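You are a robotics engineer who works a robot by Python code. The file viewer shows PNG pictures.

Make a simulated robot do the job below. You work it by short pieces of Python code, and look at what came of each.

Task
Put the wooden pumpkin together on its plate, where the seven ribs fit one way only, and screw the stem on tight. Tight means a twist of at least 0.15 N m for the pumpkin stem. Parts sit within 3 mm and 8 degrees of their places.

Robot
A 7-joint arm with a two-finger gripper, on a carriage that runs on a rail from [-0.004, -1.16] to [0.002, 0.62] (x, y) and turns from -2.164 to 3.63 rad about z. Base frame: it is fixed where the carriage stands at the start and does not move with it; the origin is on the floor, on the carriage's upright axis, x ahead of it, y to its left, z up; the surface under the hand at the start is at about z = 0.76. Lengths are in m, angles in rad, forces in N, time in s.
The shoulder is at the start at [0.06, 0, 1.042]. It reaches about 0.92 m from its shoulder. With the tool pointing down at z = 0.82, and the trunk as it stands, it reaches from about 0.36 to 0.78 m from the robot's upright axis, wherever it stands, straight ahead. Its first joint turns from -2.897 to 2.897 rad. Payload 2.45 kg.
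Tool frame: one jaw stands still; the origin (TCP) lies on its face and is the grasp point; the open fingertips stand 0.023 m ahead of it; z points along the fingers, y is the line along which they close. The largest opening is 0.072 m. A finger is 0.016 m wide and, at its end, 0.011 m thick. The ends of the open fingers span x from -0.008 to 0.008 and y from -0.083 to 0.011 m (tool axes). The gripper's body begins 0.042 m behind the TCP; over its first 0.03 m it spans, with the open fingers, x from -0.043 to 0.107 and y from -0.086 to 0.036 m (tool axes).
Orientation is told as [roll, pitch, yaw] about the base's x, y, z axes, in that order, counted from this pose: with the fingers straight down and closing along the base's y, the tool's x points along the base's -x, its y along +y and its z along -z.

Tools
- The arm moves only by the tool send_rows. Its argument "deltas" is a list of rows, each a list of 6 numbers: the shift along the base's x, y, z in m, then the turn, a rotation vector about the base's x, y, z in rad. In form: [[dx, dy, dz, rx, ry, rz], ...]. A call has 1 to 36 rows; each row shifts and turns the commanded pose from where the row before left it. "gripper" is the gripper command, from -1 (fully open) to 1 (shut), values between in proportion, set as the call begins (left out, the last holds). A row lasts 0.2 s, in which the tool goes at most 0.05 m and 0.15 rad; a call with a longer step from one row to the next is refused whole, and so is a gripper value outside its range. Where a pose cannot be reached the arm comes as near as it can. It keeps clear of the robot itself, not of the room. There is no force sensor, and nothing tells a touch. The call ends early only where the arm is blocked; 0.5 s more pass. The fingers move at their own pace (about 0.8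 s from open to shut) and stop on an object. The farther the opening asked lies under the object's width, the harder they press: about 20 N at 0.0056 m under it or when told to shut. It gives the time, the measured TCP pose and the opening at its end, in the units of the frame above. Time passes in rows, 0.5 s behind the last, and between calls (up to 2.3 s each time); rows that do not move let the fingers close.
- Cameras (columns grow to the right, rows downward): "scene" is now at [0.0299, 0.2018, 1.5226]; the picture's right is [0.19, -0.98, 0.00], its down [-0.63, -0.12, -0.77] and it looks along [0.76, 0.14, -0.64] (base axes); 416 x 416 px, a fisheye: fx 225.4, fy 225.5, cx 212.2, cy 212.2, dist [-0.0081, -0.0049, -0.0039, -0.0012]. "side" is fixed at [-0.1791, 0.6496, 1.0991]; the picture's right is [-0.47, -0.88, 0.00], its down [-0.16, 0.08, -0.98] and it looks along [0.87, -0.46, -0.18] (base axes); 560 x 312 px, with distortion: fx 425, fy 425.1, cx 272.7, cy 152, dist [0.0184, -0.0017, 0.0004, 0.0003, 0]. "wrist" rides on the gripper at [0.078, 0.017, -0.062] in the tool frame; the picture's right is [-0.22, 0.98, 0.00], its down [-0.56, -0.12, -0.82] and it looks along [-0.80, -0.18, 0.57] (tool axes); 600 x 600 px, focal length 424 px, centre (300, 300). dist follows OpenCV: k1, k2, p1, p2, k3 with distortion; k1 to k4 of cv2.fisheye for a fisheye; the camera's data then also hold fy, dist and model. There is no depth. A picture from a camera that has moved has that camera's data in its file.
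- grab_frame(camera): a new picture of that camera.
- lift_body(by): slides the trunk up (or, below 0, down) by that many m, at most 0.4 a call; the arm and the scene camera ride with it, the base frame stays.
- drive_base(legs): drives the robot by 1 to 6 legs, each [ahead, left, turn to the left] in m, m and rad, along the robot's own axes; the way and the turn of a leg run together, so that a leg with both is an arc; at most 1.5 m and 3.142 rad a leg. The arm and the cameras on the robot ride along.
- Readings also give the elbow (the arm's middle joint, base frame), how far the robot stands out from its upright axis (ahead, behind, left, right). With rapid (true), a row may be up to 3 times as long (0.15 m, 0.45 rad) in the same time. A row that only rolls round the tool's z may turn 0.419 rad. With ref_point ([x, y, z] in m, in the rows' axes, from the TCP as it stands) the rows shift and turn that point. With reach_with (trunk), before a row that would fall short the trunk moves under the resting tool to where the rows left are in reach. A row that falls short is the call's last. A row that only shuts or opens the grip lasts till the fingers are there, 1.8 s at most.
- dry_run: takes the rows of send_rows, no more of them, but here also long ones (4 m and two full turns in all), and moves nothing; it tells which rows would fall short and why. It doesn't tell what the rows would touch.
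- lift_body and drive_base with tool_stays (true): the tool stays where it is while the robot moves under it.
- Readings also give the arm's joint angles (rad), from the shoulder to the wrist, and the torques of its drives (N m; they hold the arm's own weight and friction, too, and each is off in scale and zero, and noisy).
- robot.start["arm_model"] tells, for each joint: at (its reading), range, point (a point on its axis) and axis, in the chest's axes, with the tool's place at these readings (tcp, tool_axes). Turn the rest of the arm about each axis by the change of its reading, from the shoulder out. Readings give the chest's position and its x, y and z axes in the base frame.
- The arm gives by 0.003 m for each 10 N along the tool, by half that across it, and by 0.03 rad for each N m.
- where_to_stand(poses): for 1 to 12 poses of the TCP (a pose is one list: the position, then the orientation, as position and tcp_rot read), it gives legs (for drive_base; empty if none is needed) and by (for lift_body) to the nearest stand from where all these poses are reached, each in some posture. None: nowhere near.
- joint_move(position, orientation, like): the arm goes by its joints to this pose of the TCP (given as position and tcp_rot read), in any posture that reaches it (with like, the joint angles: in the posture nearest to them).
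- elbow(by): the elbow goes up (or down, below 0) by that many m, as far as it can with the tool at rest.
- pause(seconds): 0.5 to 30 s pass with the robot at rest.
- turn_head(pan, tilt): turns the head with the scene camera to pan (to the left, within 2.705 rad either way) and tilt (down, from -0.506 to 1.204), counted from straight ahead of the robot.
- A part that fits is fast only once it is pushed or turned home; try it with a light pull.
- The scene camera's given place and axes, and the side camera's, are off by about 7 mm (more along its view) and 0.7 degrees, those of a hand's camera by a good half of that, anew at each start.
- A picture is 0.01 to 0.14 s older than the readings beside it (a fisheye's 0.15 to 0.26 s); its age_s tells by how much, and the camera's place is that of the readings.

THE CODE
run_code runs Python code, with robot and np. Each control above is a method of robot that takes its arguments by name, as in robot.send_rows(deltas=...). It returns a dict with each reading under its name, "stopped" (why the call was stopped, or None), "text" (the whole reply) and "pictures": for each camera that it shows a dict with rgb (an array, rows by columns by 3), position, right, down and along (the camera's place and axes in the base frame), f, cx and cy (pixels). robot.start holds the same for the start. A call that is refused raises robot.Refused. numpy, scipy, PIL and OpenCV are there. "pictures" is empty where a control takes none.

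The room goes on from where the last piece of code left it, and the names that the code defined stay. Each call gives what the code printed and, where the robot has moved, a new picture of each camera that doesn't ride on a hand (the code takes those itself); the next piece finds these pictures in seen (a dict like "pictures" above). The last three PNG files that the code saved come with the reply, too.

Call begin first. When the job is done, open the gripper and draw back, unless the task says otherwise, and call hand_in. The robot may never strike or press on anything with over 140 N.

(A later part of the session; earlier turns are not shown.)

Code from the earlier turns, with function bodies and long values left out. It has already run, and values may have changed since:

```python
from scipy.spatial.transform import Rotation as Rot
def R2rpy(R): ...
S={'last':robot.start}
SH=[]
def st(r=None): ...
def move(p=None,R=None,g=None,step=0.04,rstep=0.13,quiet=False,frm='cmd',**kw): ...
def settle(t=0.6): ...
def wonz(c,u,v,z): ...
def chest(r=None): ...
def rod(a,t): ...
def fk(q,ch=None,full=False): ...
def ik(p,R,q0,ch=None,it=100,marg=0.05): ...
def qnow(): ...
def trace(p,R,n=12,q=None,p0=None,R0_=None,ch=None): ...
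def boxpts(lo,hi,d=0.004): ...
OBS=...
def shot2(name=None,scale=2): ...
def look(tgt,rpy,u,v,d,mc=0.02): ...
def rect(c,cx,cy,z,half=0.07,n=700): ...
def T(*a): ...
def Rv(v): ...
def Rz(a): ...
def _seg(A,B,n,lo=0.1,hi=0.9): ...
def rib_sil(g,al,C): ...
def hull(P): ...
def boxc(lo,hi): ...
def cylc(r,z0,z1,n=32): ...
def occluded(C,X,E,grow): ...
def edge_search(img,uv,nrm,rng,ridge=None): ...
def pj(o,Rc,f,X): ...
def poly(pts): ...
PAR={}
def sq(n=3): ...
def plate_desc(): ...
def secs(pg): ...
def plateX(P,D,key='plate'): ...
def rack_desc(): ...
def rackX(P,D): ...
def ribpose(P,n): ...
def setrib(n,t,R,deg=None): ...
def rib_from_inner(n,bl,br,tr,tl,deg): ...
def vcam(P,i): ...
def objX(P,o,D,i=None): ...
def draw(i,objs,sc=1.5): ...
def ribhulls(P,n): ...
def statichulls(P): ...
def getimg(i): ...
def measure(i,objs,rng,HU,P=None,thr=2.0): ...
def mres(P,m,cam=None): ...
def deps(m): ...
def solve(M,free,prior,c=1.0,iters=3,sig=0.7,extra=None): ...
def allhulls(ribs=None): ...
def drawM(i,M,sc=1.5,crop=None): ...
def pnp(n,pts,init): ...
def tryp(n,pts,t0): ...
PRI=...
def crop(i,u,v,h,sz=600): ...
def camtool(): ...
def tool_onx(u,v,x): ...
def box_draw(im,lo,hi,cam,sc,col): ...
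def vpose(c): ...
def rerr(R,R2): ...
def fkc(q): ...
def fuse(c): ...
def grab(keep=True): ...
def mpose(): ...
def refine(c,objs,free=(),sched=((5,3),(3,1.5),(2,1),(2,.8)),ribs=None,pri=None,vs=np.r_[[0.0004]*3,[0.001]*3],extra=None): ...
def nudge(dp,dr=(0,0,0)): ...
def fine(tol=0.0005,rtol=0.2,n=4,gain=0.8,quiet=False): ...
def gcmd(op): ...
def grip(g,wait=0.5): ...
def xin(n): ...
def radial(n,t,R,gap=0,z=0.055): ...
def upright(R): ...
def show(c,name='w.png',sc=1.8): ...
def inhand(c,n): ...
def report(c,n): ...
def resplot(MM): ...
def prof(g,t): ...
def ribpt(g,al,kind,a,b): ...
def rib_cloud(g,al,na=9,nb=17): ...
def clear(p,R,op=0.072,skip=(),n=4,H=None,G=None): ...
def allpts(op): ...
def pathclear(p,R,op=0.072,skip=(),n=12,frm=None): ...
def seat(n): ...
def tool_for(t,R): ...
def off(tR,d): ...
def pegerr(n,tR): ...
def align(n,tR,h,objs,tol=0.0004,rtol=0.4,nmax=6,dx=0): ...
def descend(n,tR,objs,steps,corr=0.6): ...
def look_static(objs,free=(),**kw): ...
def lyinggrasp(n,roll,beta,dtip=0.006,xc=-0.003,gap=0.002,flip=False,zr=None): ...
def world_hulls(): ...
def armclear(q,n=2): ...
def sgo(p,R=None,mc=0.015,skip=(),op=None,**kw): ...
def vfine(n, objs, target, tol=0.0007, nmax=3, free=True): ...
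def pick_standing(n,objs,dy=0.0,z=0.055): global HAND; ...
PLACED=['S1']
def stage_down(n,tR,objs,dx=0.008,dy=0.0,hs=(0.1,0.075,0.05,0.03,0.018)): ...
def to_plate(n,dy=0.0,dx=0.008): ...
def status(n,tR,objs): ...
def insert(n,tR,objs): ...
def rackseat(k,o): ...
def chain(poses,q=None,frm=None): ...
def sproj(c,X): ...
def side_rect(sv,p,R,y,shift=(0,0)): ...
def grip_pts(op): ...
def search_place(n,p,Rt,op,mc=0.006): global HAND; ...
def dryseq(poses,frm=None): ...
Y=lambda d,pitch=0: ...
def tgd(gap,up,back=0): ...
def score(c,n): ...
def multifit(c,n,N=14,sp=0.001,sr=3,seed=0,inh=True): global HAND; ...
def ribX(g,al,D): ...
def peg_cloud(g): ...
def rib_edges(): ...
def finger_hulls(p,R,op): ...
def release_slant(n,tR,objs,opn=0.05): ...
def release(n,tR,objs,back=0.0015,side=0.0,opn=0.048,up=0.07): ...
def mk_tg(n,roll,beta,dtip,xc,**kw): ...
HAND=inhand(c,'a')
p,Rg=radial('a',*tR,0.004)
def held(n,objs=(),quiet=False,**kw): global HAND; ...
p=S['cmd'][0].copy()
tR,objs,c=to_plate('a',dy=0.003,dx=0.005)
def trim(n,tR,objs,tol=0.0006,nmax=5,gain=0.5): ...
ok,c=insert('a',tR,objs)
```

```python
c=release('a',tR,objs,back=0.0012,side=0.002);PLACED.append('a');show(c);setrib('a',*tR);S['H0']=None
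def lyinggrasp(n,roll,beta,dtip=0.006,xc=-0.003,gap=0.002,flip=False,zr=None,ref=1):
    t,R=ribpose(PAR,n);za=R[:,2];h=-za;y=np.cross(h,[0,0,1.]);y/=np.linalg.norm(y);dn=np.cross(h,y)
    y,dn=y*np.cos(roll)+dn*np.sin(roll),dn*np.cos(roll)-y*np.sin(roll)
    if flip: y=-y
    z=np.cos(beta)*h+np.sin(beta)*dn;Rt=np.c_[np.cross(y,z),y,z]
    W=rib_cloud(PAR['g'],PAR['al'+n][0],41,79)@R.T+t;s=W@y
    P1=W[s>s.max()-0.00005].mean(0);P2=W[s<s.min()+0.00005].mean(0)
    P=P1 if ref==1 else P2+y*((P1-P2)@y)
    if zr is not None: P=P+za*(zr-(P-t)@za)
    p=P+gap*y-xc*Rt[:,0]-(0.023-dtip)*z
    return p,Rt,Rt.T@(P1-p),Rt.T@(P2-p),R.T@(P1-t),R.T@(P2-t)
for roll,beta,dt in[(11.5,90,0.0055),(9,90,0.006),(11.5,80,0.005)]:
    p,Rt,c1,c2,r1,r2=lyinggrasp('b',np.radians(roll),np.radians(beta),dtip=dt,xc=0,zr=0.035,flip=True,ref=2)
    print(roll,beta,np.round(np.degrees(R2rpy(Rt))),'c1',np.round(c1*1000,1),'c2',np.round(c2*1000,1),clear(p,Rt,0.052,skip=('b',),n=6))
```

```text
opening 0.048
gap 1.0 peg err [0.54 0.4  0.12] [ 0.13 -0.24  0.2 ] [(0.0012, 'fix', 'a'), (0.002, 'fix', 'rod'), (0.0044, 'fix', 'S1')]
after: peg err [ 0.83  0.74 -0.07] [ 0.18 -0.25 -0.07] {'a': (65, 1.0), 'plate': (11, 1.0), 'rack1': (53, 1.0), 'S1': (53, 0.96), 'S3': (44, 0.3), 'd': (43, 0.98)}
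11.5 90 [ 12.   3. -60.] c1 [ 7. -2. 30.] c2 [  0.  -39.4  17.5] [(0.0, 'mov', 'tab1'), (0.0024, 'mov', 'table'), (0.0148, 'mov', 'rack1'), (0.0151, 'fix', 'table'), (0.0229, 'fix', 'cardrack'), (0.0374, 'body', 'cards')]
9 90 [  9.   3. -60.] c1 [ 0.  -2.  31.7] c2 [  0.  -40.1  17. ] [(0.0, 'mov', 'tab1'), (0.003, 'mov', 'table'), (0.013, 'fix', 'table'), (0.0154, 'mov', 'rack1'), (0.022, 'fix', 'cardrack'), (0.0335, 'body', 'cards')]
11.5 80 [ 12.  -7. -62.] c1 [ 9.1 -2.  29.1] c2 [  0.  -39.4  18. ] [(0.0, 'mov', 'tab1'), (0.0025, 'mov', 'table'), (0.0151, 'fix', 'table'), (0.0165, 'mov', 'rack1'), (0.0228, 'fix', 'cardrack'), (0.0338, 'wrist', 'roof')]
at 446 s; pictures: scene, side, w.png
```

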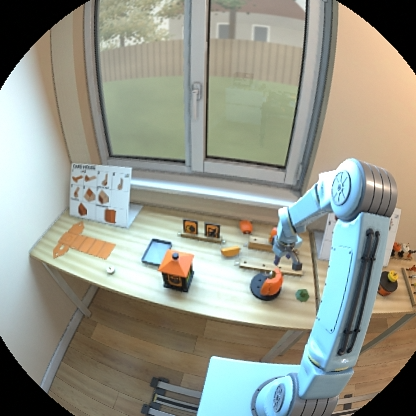

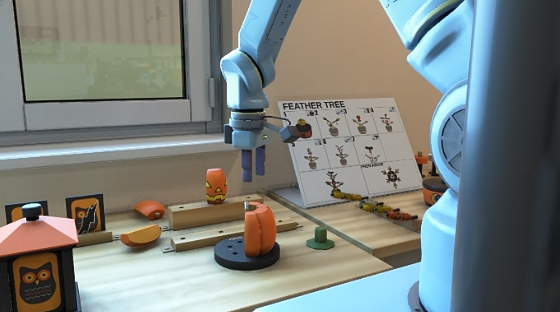

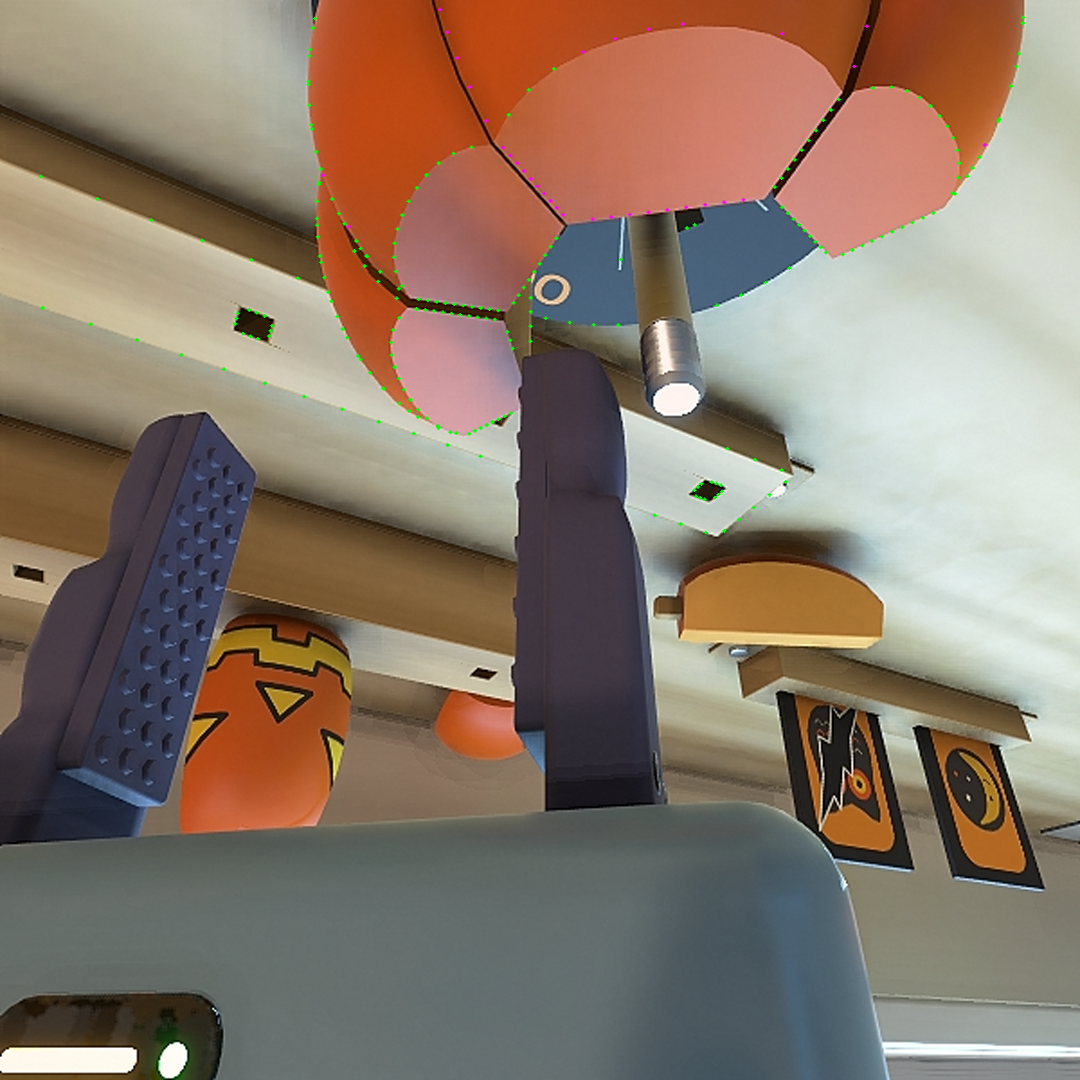

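```python
print([wonz(SH[15],u/1.5,v/1.5,0.761) for u,v in[(85,201),(129,255),(169,226),(130,175)]],wonz(SH[15],123/1.5,221/1.5,0.763))
OBS['tab1']=([0.598,0.455,0.75],[0.6235,0.4775,0.7645])
for roll,beta,dt,xc,op in[(10,90,0.006,-0.003,0.049),(10,90,0.006,-0.003,0.047),(10,90,0.006,-0.004,0.048)]:
    p,Rt,c1,c2,r1,r2=lyinggrasp('b',np.radians(roll),np.radians(beta),dtip=dt,xc=xc,zr=0.035,flip=True,ref=2,gap=0.001)
    print(roll,beta,np.round(np.degrees(R2rpy(Rt))),'c1',np.round(c1*1000,1),'c2',np.round(c2*1000,1),clear(p,Rt,op,skip=('b',),n=4))
```

```text
[array([0.6213, 0.4574, 0.761 ]), array([0.6208, 0.4805, 0.761 ]), array([0.5982, 0.4791, 0.761 ]), array([0.5987, 0.4583, 0.761 ])] [0.612  0.4696 0.763 ]
10 90 [ 10.   3. -60.] c1 [-3.  -1.  32.1] c2 [ -3.  -38.9  17. ] [(0.0031, 'mov', 'table'), (0.0037, 'mov', 'tab1'), (0.0136, 'fix', 'table'), (0.0188, 'mov', 'rack1')]
10 90 [ 10.   3. -60.] c1 [-3.  -1.  32.1] c2 [ -3.  -38.9  17. ] [(0.0035, 'mov', 'table'), (0.0052, 'mov', 'tab1'), (0.0136, 'fix', 'table'), (0.0197, 'mov', 'rack1')]
10 90 [ 10.   3. -60.] c1 [-4.  -1.  32.1] c2 [ -4.  -38.9  17. ] [(0.0034, 'mov', 'table'), (0.0051, 'mov', 'tab1'), (0.0137, 'fix', 'table'), (0.0201, 'mov', 'rack1')]
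at 446 s; pictures: none, as the robot has not moved
```

```python
tgb=mk_tg('b',11,90,0.006,-0.003,flip=True,ref=2)
sgo(S['cmd'][0]+[0,0,0.04],mc=0.01)
p,R=tgb(0.003,0.16);sgo(p,R,rstep=0.1,g=gcmd(0.047))
sgo(*tgb(0.003,0.04),mc=0.008,step=0.015);objs=['rack1','S2','c']
b0=PAR['b'].copy();c=look_static(['b']+objs,['b']);print(c['fit'],(PAR['b']-b0)[:3]*1000,rerr(Rv(PAR['b'][3:]),Rv(b0[3:])));PAR['b']=b0.copy()
c=vfine('b',objs,lambda:tgb(0.003,0.04),tol=0.001,nmax=2,free=False)
sgo(*tgb(0.003,0.006),mc=0.0015,step=0.006)
c=vfine('b',objs,lambda:tgb(0.002,0.003),tol=0.001,nmax=1,free=False)
c=vfine('b',objs,lambda:tgb(0.0005,0.0),tol=0.0008,nmax=3,free=False)
print(clear(*vpose(c),0.047,n=5));show(c);st()
```

```text
at [0.5306 0.3304 0.961 ] err [ 1.3 -0.   0.3] [-0.04  0.01  0.04] clear (0.0328, 'fix', 'rod') q [ 0.04  0.54  0.18  1.93 -0.35  0.79 -0.66]
at [0.6719 0.5151 0.9583] err [0.8 0.4 1.7] [0.27 0.11 0.25] clear (0.0567, 'mov', 'rod') q [-0.46  0.86 -0.23  1.29  0.1   0.99  0.9 ]
at [0.6723 0.5109 0.8364] err [ 1.2 -3.9 -0.2] [0.27 0.09 0.27] clear (0.0234, 'mov', 'b') q [-0.42  1.04 -0.18  1.33  0.22  0.74  0.91]
{'b': (150, 0.92), 'rack1': (20, 1.0), 'c': (135, 0.99)} [-0.125  -0.0577 -0.1321] [ 0.08  0.23 -0.16]
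 tool err (tool axes) [-3.77 -0.7   0.1 ] [0.3  0.15 0.28] {'b': (150, 0.89), 'rack1': (20, 1.0), 'c': (135, 0.99)}
 tool err (tool axes) [ 0.03  0.55 -0.24] [-0.15 -0.2  -0.11] {'b': (151, 0.92), 'rack1': (22, 1.0), 'c': (139, 1.0)}
at [0.6699 0.5166 0.8031] err [-1.1  1.8  0.5] [ 0.23 -0.07 -0.06] clear (0.0043, 'fix', 'b') q [-0.43  1.09 -0.16  1.32  0.25  0.68  0.92]
 tool err (tool axes) [ 2.56  1.75 -3.38] [ 0.28 -0.09 -0.07] {'b': (128, 0.91), 'rack1': (8, 1.0), 'c': (115, 0.99)}
 tool err (tool axes) [ 0.81  0.73 -0.41] [-0.03  0.11 -0.08] {'b': (124, 0.94), 'rack1': (8, 1.0), 'c': (111, 0.99)}
 tool err (tool axes) [ 0.99  2.8  -3.35] [-0.03  0.11 -0.09] {'b': (125, 0.94), 'rack1': (8, 1.0), 'c': (111, 0.99)}
 tool err (tool axes) [ 0.5   0.07 -0.85] [-0.06  0.12 -0.06] {'b': (121, 0.94), 'rack1': (7, 1.0), 'c': (107, 0.99)}
 tool err (tool axes) [ 0.44 -0.11  0.12] [ 0.02  0.07 -0.07] {'b': (119, 0.97), 'rack1': (7, 1.0), 'c': (106, 0.99)}
[(0.0004, 'fix', 'b'), (0.0029, 'mov', 'table'), (0.0049, 'mov', 'tab1'), (0.0078, 'mov', 'b'), (0.014, 'fix', 'table')]
t 461.3 p [0.6693, 0.5126, 0.7964] rpy [0.189, 0.058, -1.057] open 0.0466 q [-0.428, 1.101, -0.164, 1.326, 0.255, 0.668, 0.923] tq [-0.69, -26.3, -2.71, -6.31, 0.05, -0.2, -0.04]
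at 461 s; pictures: scene, side, w.png
```

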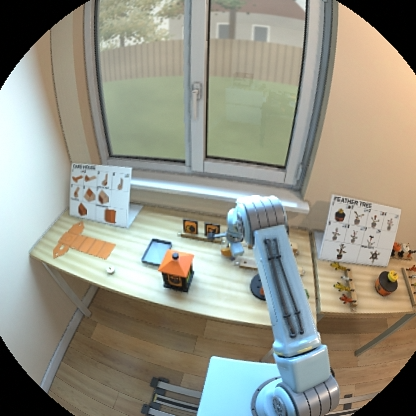

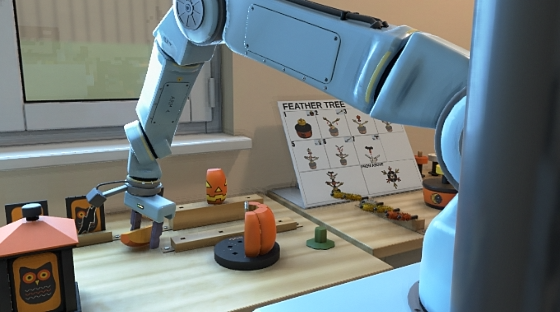

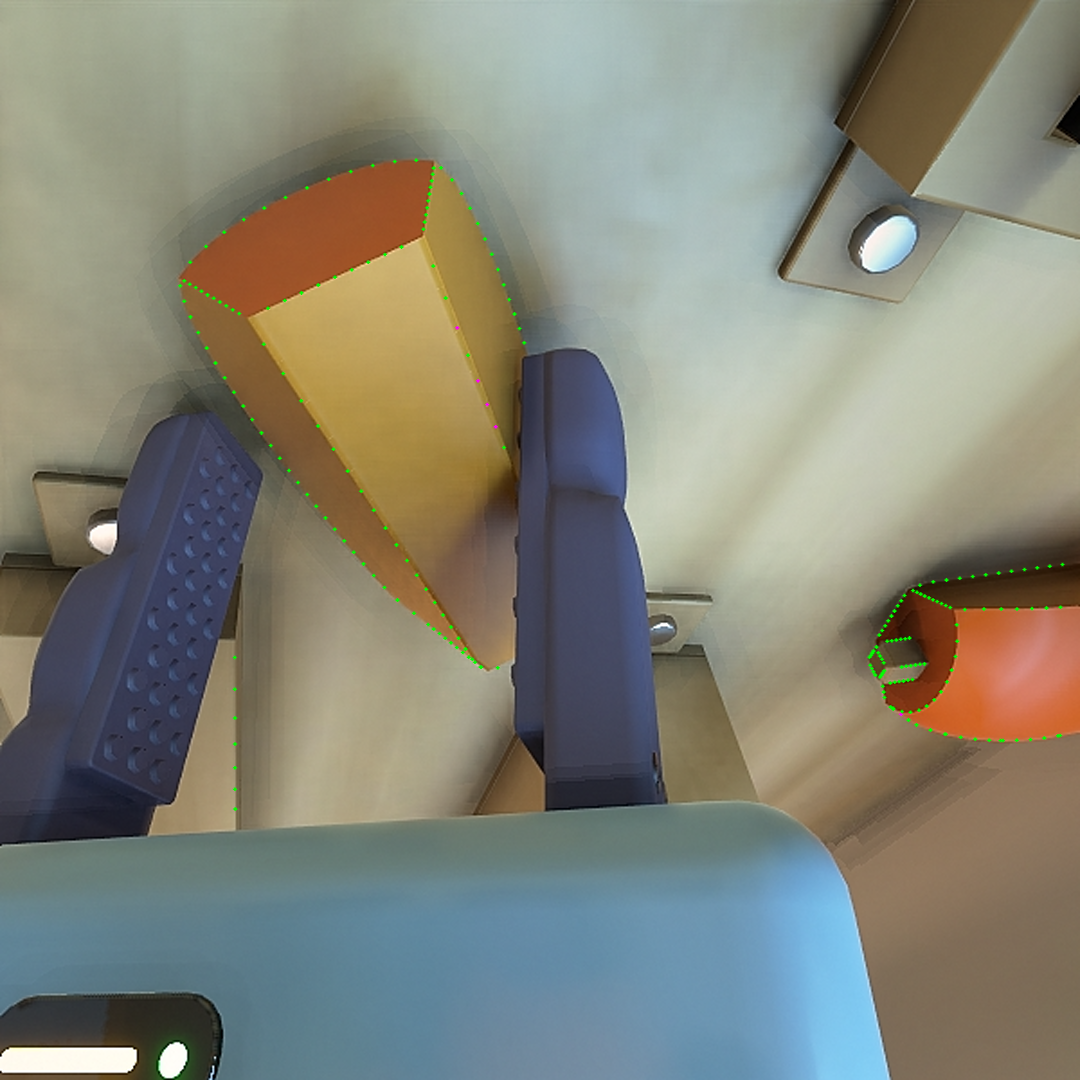

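```python
grip(gcmd(0.041));grip(1)
HAND=inhand(c,'b');S['held']='b';c=held('b',objs,sched=((10,6),(6,3),(3,1.5),(2,1)))
move(S['cmd'][0]+[0,0,0.02],step=0.004,quiet=True);settle()
c=held('b',objs,sched=((8,4),(5,3),(3,1.5),(2,1)));show(c)
def laid(n,x0,cen,heading):
    t,R=x0[:3],Rv(x0[3:]);m=t+R@[0.04,0,0.036];Q=Rz(np.radians(heading)-np.arctan2(R[1,2],R[0,2]))
    return np.r_[cen,m[2]]+Q@(t-m),Q@R
keep=PAR['b'].copy()
for cen,hd in[((0.51,0.505),-15),((0.50,0.505),-25),((0.50,0.50),-35)]:
    tl=laid('b',b0,cen,hd);p,R=tool_for(*tl);print(cen,hd,clear(p,R,0.05,skip=(('rib','table'),('mov','table'),('fix','table')),n=2))
    setrib('b',*tl);S['held']=None;p2,R2=lyinggrasp('b',np.radians(11.5),np.radians(45),dtip=0.0055,xc=-0.004,zr=0.035)[:2];print('   slant',clear(p2,R2,0.054,skip=('b',),n=4));S['held']='b'
PAR['b']=keep
```

```text
opening 0.0408
opening 0.0365
b tcp in rib mm [17.53 -6.78 38.38] xin 21.45 rot vs radial [-51.3  -79.14  51.98] peg tip in tool [-49.29 -12.97  11.76] {'b': (115, 0.97), 'rack1': (3, 1.0), 'c': (109, 0.98)}
b tcp in rib mm [17.55 -6.77 38.38] xin 21.45 rot vs radial [-51.33 -79.15  51.95] peg tip in tool [-49.3  -12.93  11.71] {'b': (115, 0.97), 'rack1': (8, 1.0), 'c': (120, 0.99)}
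(0.51, 0.505) -15 [(0.0261, 'body', 'lantern'), (0.0261, 'body', 'roof')]
   slant [(0.0037, 'fix', 'table'), (0.0168, 'mov', 'table'), (0.0259, 'body', 'table'), (0.0263, 'cam', 'roof')]
(0.5, 0.505) -25 [(0.0267, 'body', 'lantern'), (0.0267, 'body', 'roof')]
   slant [(0.0037, 'fix', 'table'), (0.0168, 'mov', 'table'), (0.0259, 'body', 'table'), (0.0273, 'cam', 'roof')]
(0.5, 0.5) -35 [(0.0319, 'wrist', 'roof'), (0.0352, 'body', 'lantern')]
   slant [(0.0037, 'fix', 'table'), (0.0168, 'mov', 'table'), (0.0259, 'body', 'table'), (0.0309, 'body', 'rack1')]
at 466 s; pictures: scene, side, w.png
```

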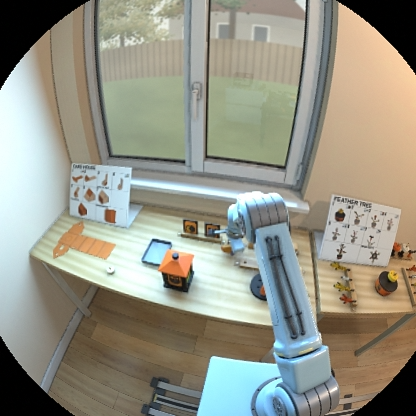

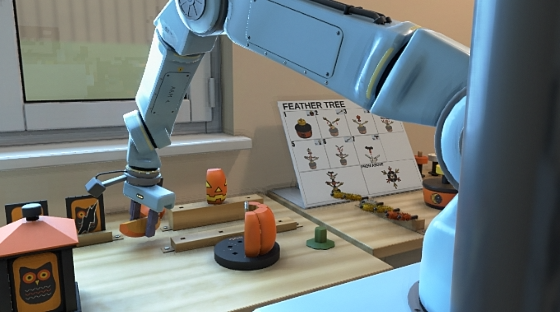

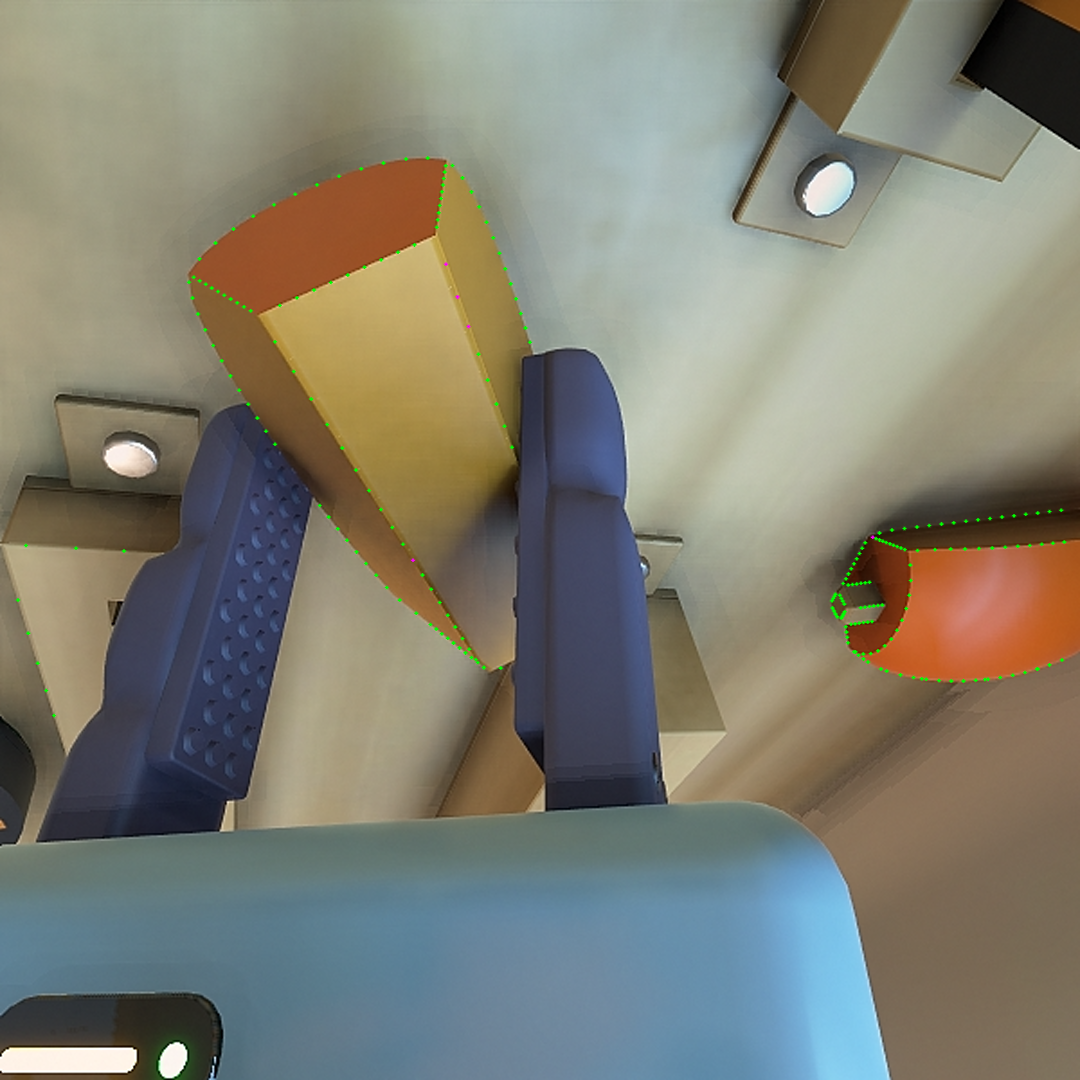

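```python
tl=laid('b',b0,(0.50,0.495),-35);pl,Rl=tool_for(*tl);R=S['cmd'][1]
sgo(S['cmd'][0]+[0,0,0.16],mc=0.008,step=0.025)
sgo([0.56,0.42,1.0],Rz(np.radians(100))@R,rstep=0.1);sgo([0.52,0.46,1.0],Rl,rstep=0.1)
sgo(pl+[0,0,0.04],Rl,step=0.02,mc=0.015);fine(tol=0.001,n=2)
sgo(pl+[0,0,0.006],Rl,step=0.006,mc=0.003);fine(tol=0.0008,n=2)
def lowest(n): t,R=ribpose(PAR,n);return (rib_cloud(PAR['g'],PAR['al'+n][0],15,31)@R.T+t)[:,2].min()
for k in range(4):
    c=held('b',['rack1','plate','d'],quiet=True);z=lowest('b');print('lowest',round(z,4),c['fit'],c['tq'][1],clear(*vpose(c),0.047,skip=(('rib','table'),),n=1))
    if z<0.7587: break
    nudge([0,0,-min(0.003,z-0.758)])
S['cmd']=vpose(c);show(c)
```

```text
at [0.6704 0.5151 0.976 ] err [ 1.8  1.2 -0. ] [-0.13  0.06  0.43] clear (0.0326, 'rib', 'table') q [-0.47  0.84 -0.25  1.28  0.08  1.04  0.9 ]
at [0.5615 0.4184 0.9998] err [ 1.5 -1.6 -0.2] [0.29 0.06 0.21] clear (0.0607, 'rib', 'rod') q [-0.04  0.63  0.25  1.62 -0.33  1.22 -0.76]
at [0.5203 0.4583 1.0003] err [ 0.3 -1.7  0.3] [-0.03  0.36  0.2 ] clear (0.0647, 'rib', 'rod') q [-0.04  0.63  0.55  1.72 -0.86  1.29 -2.08]
at [0.4939 0.4863 0.8357] err [-0.5  1.4  0.1] [0.03 0.29 0.31] clear (0.0311, 'body', 'roof') q [-0.18  0.89  0.44  1.83 -0.94  0.9  -1.68]
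fine 2 err mm [ 0.11  0.35 -0.02] [ 0.03  0.12 -0.05]
at [0.4957 0.4846 0.8009] err [ 1.3 -0.3 -0.8] [ 0.04  0.12 -0.12] clear (0.0049, 'rib', 'table') q [-0.2   0.96  0.4   1.82 -0.96  0.83 -1.62]
fine 2 err mm [ 1.1  -0.07  1.28] [ 0.03  0.04 -0.15]
lowest 0.7651 {'b': (114, 1.0)} -22.05 [(0.0097, 'mov', 'table')]
lowest 0.7608 {'b': (114, 1.0)} -22.49 [(0.0054, 'mov', 'table')]
lowest 0.7581 {'b': (114, 0.99)} -22.05 [(0.0027, 'mov', 'table')]
at 488 s; pictures: scene, side, w.png
```

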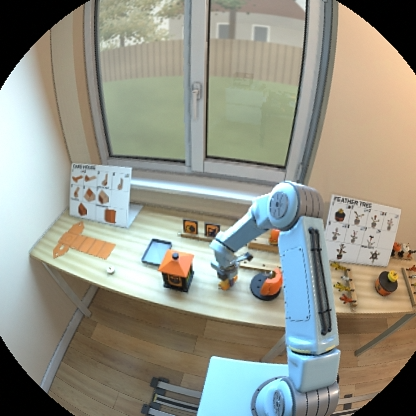

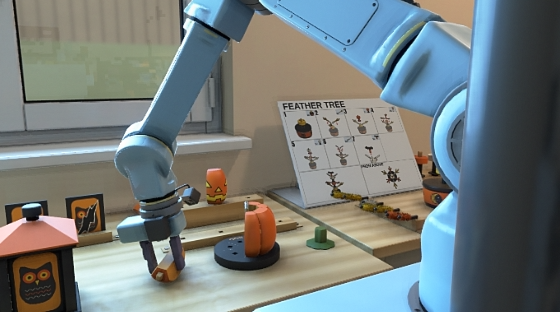

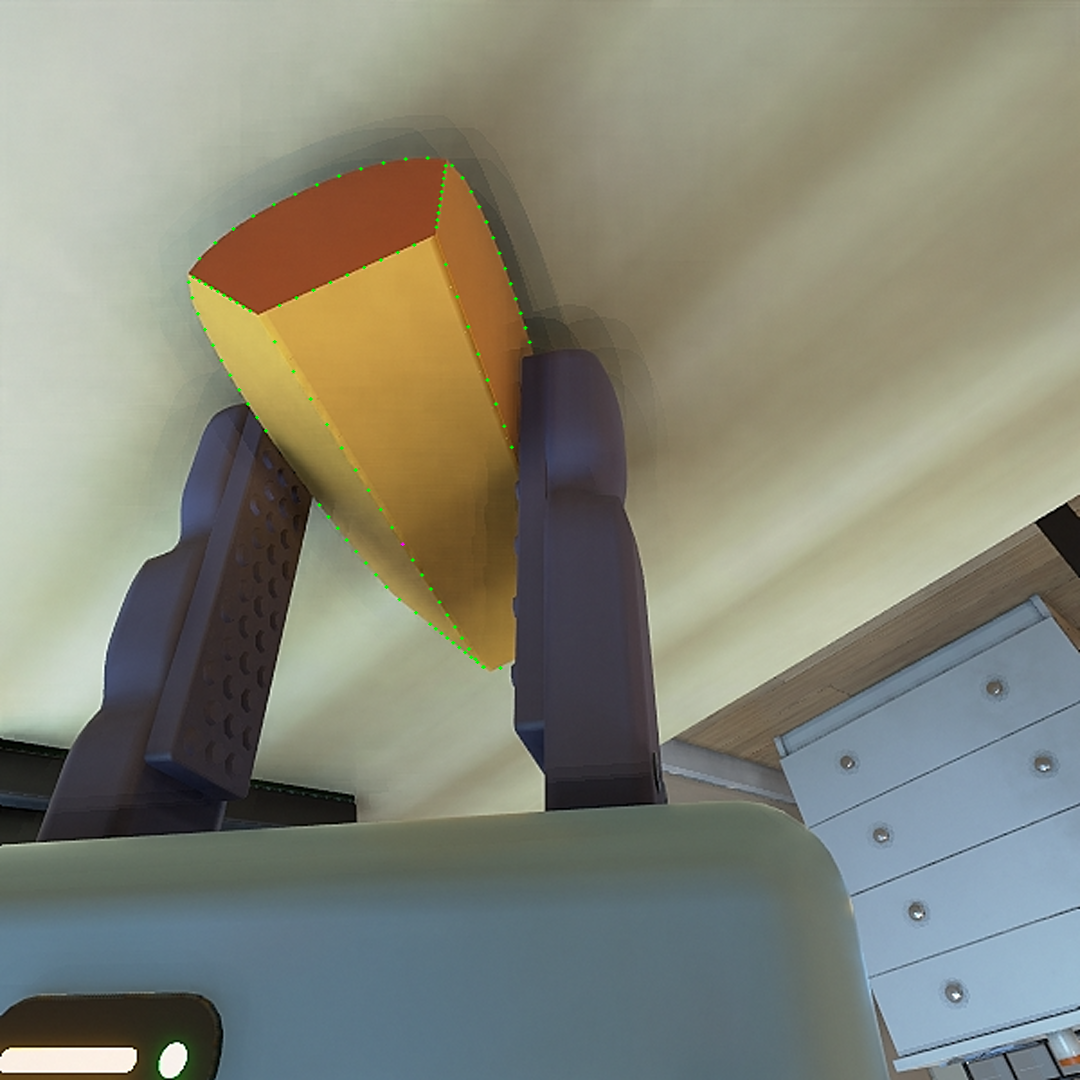

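```python
grip(gcmd(0.046));S['held']=None
p,R=S['cmd'];move(p+R[:,1]*0.003+[0,0,0.001],quiet=True);settle()
move(S['cmd'][0]+[0,0,0.05],step=0.006,quiet=True);settle(1.5)
c1=look_static(['b'],['b']);multifit(c1,'b',N=4,inh=False);print(c1['fit'],lowest('b'),np.degrees(np.arcsin(ribpose(PAR,'b')[1][2])))
sgo([0.52,0.46,1.0],step=0.03,mc=0.01);sgo([0.55,0.44,1.0],Y(55),rstep=0.12,g=gcmd(0.056));sgo([0.55,0.44,0.99],Y(-35),rstep=0.12)
tgb=mk_tg('b',11.5,45,0.0055,-0.004)
sgo(*tgb(0.005,0.15),rstep=0.1);sgo(*tgb(0.005,0.035,0.02),mc=0.008,step=0.02);fine(tol=0.001,n=2)
c2=look_static(['b','rack1','plate'],['b'])
def joint_static(n,cs,others=()):
    pr={n:(None,np.r_[[0.002]*3,[0.05]*3])}
    for c in cs: pr['v%d'%c['id']]=(np.zeros(6),np.r_[[0.0004]*3,[0.001]*3])
    for rng,c_ in((5,3),(3,1.5),(2,1),(2,.8)):
        M=[]
        for c in cs:
            HU=allhulls();HU['fing']=finger_hulls(*vpose(c),c['op']);c['M']=measure(c['id'],[n]+list(others),rng,HU);M+=c['M']
        solve(M,list(pr),pr,c=c_,iters=2)
    print(n,ribpose(PAR,n)[0],'lowest',round(lowest(n),4),'tilt',np.round(np.degrees(np.arcsin(ribpose(PAR,n)[1][2])),1),[(m['o'],len(m['D']),round(float(np.mean(np.abs(mres(PAR,m))<1)),2)) for m in M],[np.round(PAR['v%d'%c['id']][:3]*1000,1) for c in cs])
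joint_static('b',[c1,c2],['rack1','plate']);show(c2)
```

```text
opening 0.0459
134.7 [-0. -0. -0.] [0. 0. 0.]
134.5 [-0.1 -0.2 -0. ] [ 0.54 -0.41  0.12]
129.7 [-0.1 -0.1 -0. ] [ 0.35 -0.27  0.08]
129.7 [-0.1 -0.1 -0. ] [ 0.34 -0.26  0.08]
{'b': (168, 0.88)} 0.7576829475078535 [-77.0888  12.418    3.4793]
at [0.5186 0.4615 1.0004] err [-1.4  1.5  0.4] [ 0.02  0.   -0.03] clear (0.0331, 'body', 'roof') q [-0.06  0.62  0.53  1.72 -0.84  1.28 -2.07]
at [0.5497 0.4414 1.001 ] err [-0.3  1.4  1. ] [-0.15  0.04  0.18] clear (0.1008, 'mov', 'rod') q [-0.12  0.57  0.28  1.73 -0.47  1.02 -0.74]
at [0.548  0.4405 0.9906] err [-2.   0.5  0.6] [0.2  0.36 0.27] clear (0.0954, 'fix', 'rod') q [-0.39  0.57 -0.12  1.74 -0.17  0.98  0.59]
at [0.5234 0.5166 0.9371] err [-0.9  1.   0.8] [0.25 0.2  0.04] clear (0.0515, 'body', 'rod') q [-0.25  0.91  0.1   1.41 -0.12  1.72  0.33]
at [0.5358 0.5092 0.8365] err [-1.  -1.2  0.5] [0.24 0.2  0.08] clear (0.0296, 'fix', 'b') q [-0.24  1.1   0.09  1.34 -0.07  1.58  0.32]
fine 2 err mm [-0.03 -0.37 -0.48] [-0.28  0.11  0.01]
b [0.4647 0.5105 0.8117] lowest 0.7576 tilt [-77.1  12.4   3.5] [('b', 168, 0.96), ('b', 104, 0.99), ('plate', 47, 1.0)] [array([ 0.1, -0.1, -0. ]), array([0., 0., 0.])]
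at 511 s; pictures: scene, side, w.png
```

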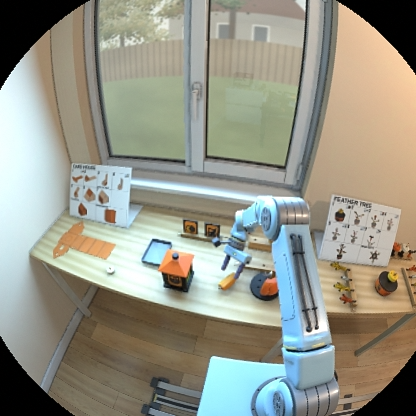

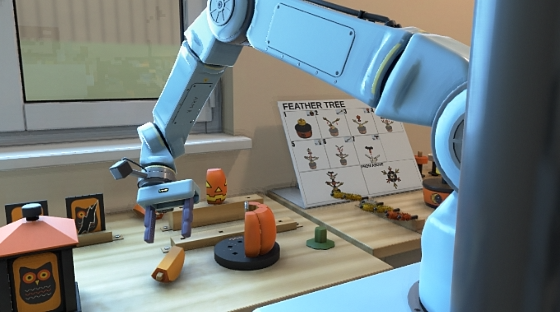

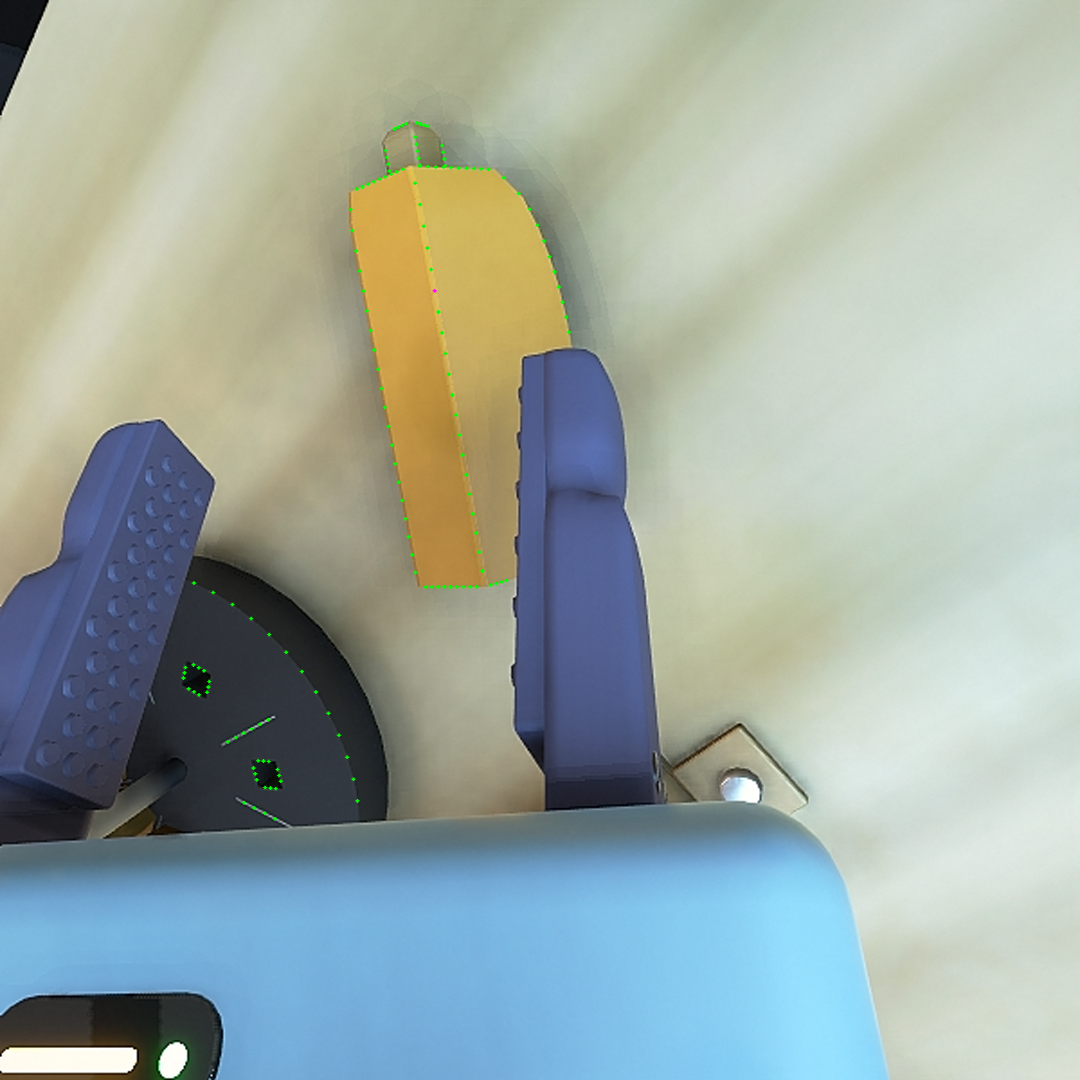

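```python
objs=['rack1','plate']
sgo(*tgb(0.005,0.006),mc=0.002,step=0.006)
c=vfine('b',objs,lambda:tgb(0.002,0.003),tol=0.001,nmax=1,free=False)
c=vfine('b',objs,lambda:tgb(0.0007,0.0),tol=0.0008,nmax=3,free=False)
print(clear(*vpose(c),0.056,n=4));report(c,'b')
grip(gcmd(0.044));grip(1)
HAND=inhand(c,'b');S['held']='b';c=held('b',sched=((10,6),(6,3),(3,1.5),(2,1)))
move(S['cmd'][0]+[0,0,0.02],step=0.004,quiet=True);settle()
c=held('b',sched=((8,4),(5,3),(3,1.5),(2,1)));multifit(c,'b',N=6);show(c);print(lowest('b'))
for k in range(4):
    for o in range(4):
        pp,Rp=tool_for(*rackseat(k,o));cl=clear(pp,Rp,0.054,skip=(('rib','rack1'),('rib','table')),n=2)
        if cl[0][0]>0.006: print(k,o,np.round(Rp[:,2],2),cl)
```

```text
at [0.5228 0.5166 0.7927] err [-1.6  1.1  0.4] [-0.26  0.15  0.03] clear (0.0033, 'fix', 'b') q [-0.26  1.17  0.08  1.36 -0.01  1.48  0.34]
 tool err (tool axes) [ 2.73  2.33 -1.71] [-0.26  0.14  0.04] {'b': (111, 0.99), 'plate': (4, 1.0)}
 tool err (tool axes) [0.55 1.53 0.63] [-0.24  0.08  0.04] {'b': (111, 0.99)}
 tool err (tool axes) [ 2.5   2.23 -1.58] [-0.24  0.08  0.04] {'b': (111, 0.99)}
 tool err (tool axes) [ 0.03  0.11 -0.66] [ 0.33 -0.26 -0.03] {'b': (108, 0.99)}
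[(0.001, 'fix', 'b'), (0.0043, 'fix', 'table'), (0.0112, 'body', 'b'), (0.0172, 'mov', 'table')]
b tcp in rib mm [33.59 27.6  44.99] xin 21.45 rot vs radial [ -44.2    29.06 -106.77] peg tip in tool [ 32.   -25.47  47.19] {'b': (108, 0.99)}
opening 0.0436
opening 0.0366
b tcp in rib mm [33.69 26.1  45.05] xin 21.45 rot vs radial [ -44.72   29.14 -108.  ] peg tip in tool [ 32.24 -24.24  46.89] {'b': (99, 0.92)}
b tcp in rib mm [33.52 26.14 44.94] xin 21.45 rot vs radial [ -44.77   29.12 -107.56] peg tip in tool [ 32.28 -24.09  46.83] {'b': (99, 0.86)}
87.8 [-0. -0. -0.] [0. 0. 0.]
87.8 [-0. -0.  0.] [0. 0. 0.]
87.8 [-0. -0. -0.] [ 0. -0. -0.]
87.8 [0. 0. 0.] [ 0.01 -0.   -0.  ]
87.8 [ 0.  0. -0.] [ 0. -0. -0.]
b tcp in rib mm [32.64 26.12 44.94] xin 21.45 rot vs radial [ -44.01   29.65 -105.75] peg tip in tool [ 32.26 -24.04  46.86] {'b': (99, 0.86)}
0.7782861444120928
0 1 [ 0.27  0.66 -0.7 ] [(0.0163, 'cam', 'stem'), (0.0232, 'fix', 'rack1')]
3 0 [ 0.66 -0.27 -0.7 ] [(0.0125, 'rib', 'tab1'), (0.0228, 'mov', 'rack1')]
at 520 s; pictures: scene, side, w.png
```

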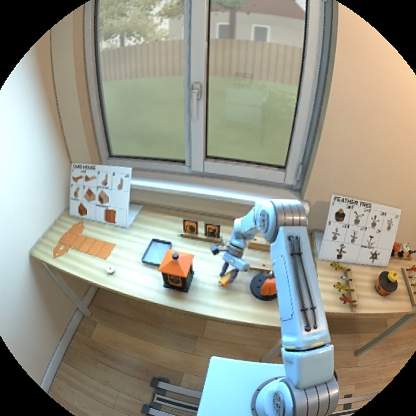

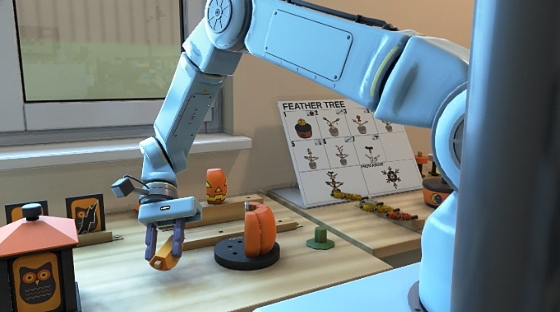

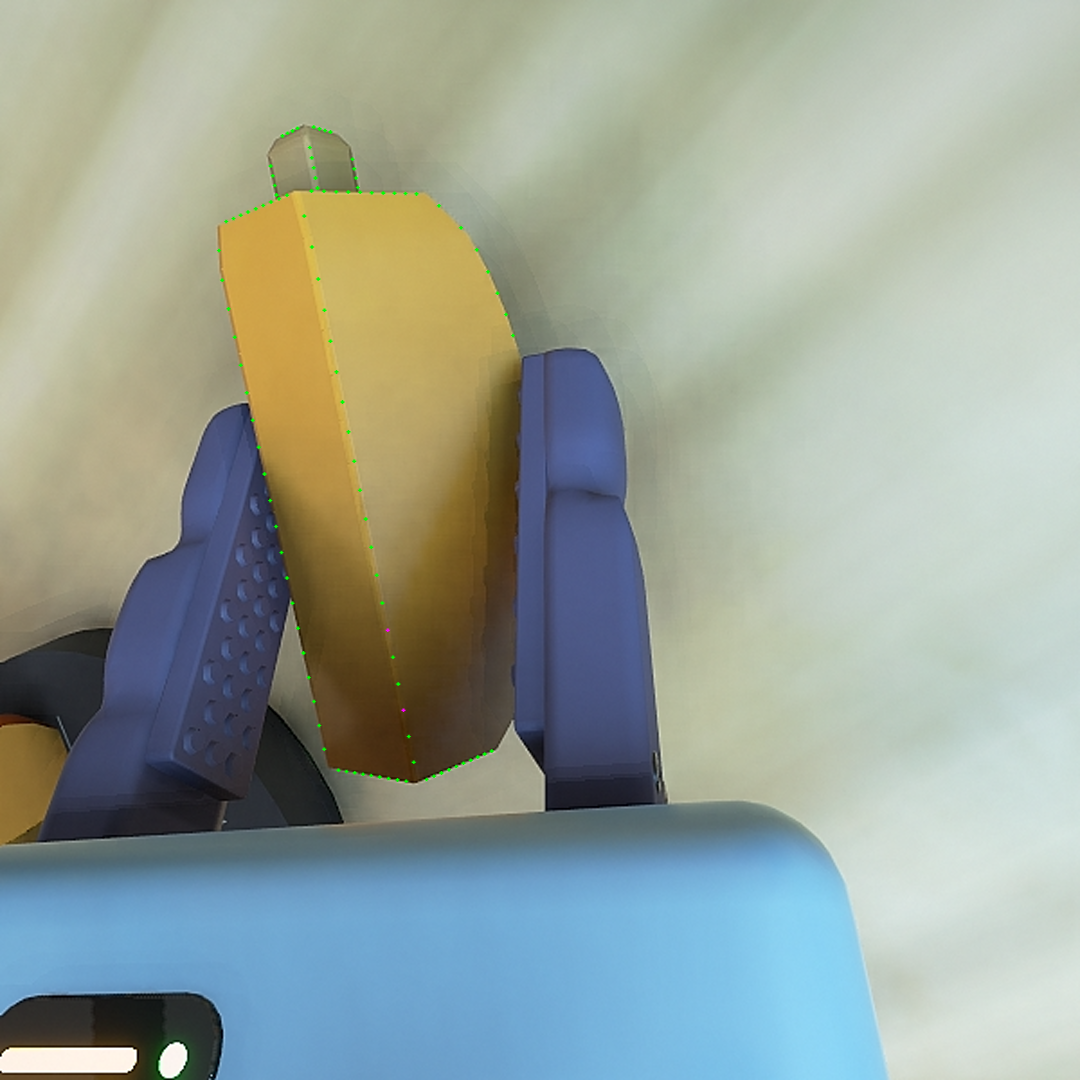

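```python
def stand_in_rack(n,k,o,objs,via=([0.58,0.36,0.99],-40)):
    sgo(S['cmd'][0]+[0.01,-0.01,0.13],mc=0.005,step=0.025);sgo(via[0],Y(via[1]),rstep=0.08)
    tR=rackseat(k,o);pp,Rp=tool_for(*tR);yaw=np.degrees(np.arctan2(-Rp[1,0],-Rp[0,0]))
    sgo([0.59,min(max(pp[1],0.24),0.42),0.99],Y(yaw),rstep=0.08);sgo(pp+[0,0,0.13],Rp,rstep=0.08)
    assert 'every' in dryseq([(pp,Rp)])
    sgo(pp+[0,0,0.04],Rp,step=0.015,mc=0.012);fine(tol=0.001,n=2)
    c,e,er=status(n,tR,objs);multifit(c,n,N=4);assert np.linalg.norm(vpose(c)[0]-c['fp'])<0.002
    e=pegerr(n,tR)[0];S['cmd']=vpose(c);move(S['cmd'][0]+tR[1]@([0,0,0.018]-e),step=0.006,quiet=True);settle()
    c=align(n,tR,0.014,objs,tol=0.0006,rtol=0.8,nmax=3);c=trim(n,tR,objs);print(c['fit'],clear(*vpose(c),c['op']));return tR,c
objs=['rack1','plate','S1','S2','a']
tR,c=stand_in_rack('b',0,1,objs)
c=descend('b',tR,objs,[0.002,0.0015,0.002,0.002,0.003,0.003],corr=0.5);print(S['lag']);show(c)
```

```text
at [0.5335 0.5019 0.9396] err [ 1.1 -0.1  1.9] [ 0.03 -0.09  0.02] clear (0.0295, 'rib', 'table') q [-0.22  0.91  0.1   1.39 -0.14  1.74  0.3 ]
at [0.5822 0.3601 0.9904] err [2.2 0.1 0.4] [-0.14 -0.01  0.15] clear (0.0323, 'rib', 'rod') q [-0.25  0.6  -0.15  1.69 -0.16  1.    0.5 ]
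at [0.5901 0.2395 0.9902] err [ 0.1 -0.5  0.2] [0.14 0.04 0.1 ] clear (0.0569, 'rib', 'rod') q [ 0.3   0.62  0.32  1.68 -0.51  1.03 -1.32]
at [0.5845 0.2182 0.9531] err [0.1 0.2 1.2] [ 0.04  0.13 -0.11] clear (0.0844, 'body', 'rod') q [ 0.97  0.92  0.91  1.83  0.03  0.66 -1.83]
at [0.5847 0.2186 0.8627] err [0.3 0.6 0.8] [ 0.04  0.23 -0.17] clear (0.0289, 'rib', 'rack1') q [ 0.93  1.1   0.85  1.83  0.01  0.51 -1.86]
fine 2 err mm [-0.07  0.34 -0.58] [0.05 0.22 0.41]
peg [ 0.5  0.3 39.5] rot [-0.2 -0.4  0.1] tcp [32.5 26.1 45.2] op 0.0366 fit (106, 1.0) (11, 1.0) tq2 -21.99
86.7 [ 0.  0. -0.] [0. 0. 0.]
84.8 [-0.  -0.1  0. ] [-0.08  0.01  3.46]
83.6 [ 0.1 -0.1  0. ] [-0.1  -0.09  1.83]
79.8 [ 0.  -0.1  0. ] [-0.09 -0.06  2.22]
b tcp in rib mm [32.47 26.1  45.19] xin 21.45 rot vs radial [ -43.31   29.53 -105.76] peg tip in tool [ 31.92 -24.16  47.32] {'b': (106, 1.0), 'rack1': (77, 0.96), 'plate': (11, 1.0), 'S1': (23, 0.3), 'a': (57, 1.0)}
peg [-2.  -0.3 18.7] rot [-0.  -0.3  0.1] tcp [32.5 26.1 45.1] op 0.0366 fit (106, 0.99) (18, 1.0) tq2 -21.47
peg [-0.3  0.1 14.6] rot [-0.  -0.3  0.1] tcp [32.5 26.1 45.1] op 0.0366 fit (106, 0.99) (20, 1.0) tq2 -21.38
peg [-0.3  0.1 14.6] rot [-0.  -0.3  0.1] tcp [32.5 26.1 45.1] op 0.0366 fit (106, 0.99) (20, 1.0) tq2 -21.38
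{'b': (106, 0.99), 'rack1': (94, 0.91), 'plate': (20, 1.0), 'S1': (29, 0.14), 'a': (76, 1.0)} [(0.0035, 'rib', 'rack1'), (0.0215, 'rib', 'table'), (0.0276, 'cam', 'stem'), (0.0338, 'cam', 'feathers')]
peg [-0.5  0.4 12.6] rot [ 0.3  0.  -0. ] tcp [32.4 26.1 44.9] op 0.0366 fit (106, 0.98) (20, 1.0) tq2 -21.87
peg [-0.5  0.4 11.5] rot [ 0.3  0.  -0. ] tcp [32.4 26.1 44.9] op 0.0366 fit (106, 0.98) (20, 1.0) tq2 -21.59
peg [-0.   0.1  9.4] rot [-0.  -0.3  0.1] tcp [32.5 26.1 45.1] op 0.0366 fit (98, 0.98) (19, 1.0) tq2 -21.9
peg [ 0.2 -0.   7.2] rot [-0.1 -0.4  0.1] tcp [32.5 26.1 45.1] op 0.0366 fit (95, 1.0) (19, 0.95) tq2 -21.94
peg [ 0.5 -0.2  4.1] rot [-0.3 -0.6  0.2] tcp [32.5 26.1 45.3] op 0.0366 fit (89, 0.99) (18, 0.94) tq2 -22.29
peg [ 0.2 -0.1  1.6] rot [-0.1 -0.4  0.2] tcp [32.5 26.1 45.1] op 0.0366 fit (85, 1.0) (17, 1.0) tq2 -22.24
0.00046619569364485247
at 547 s; pictures: scene, side, w.png
```

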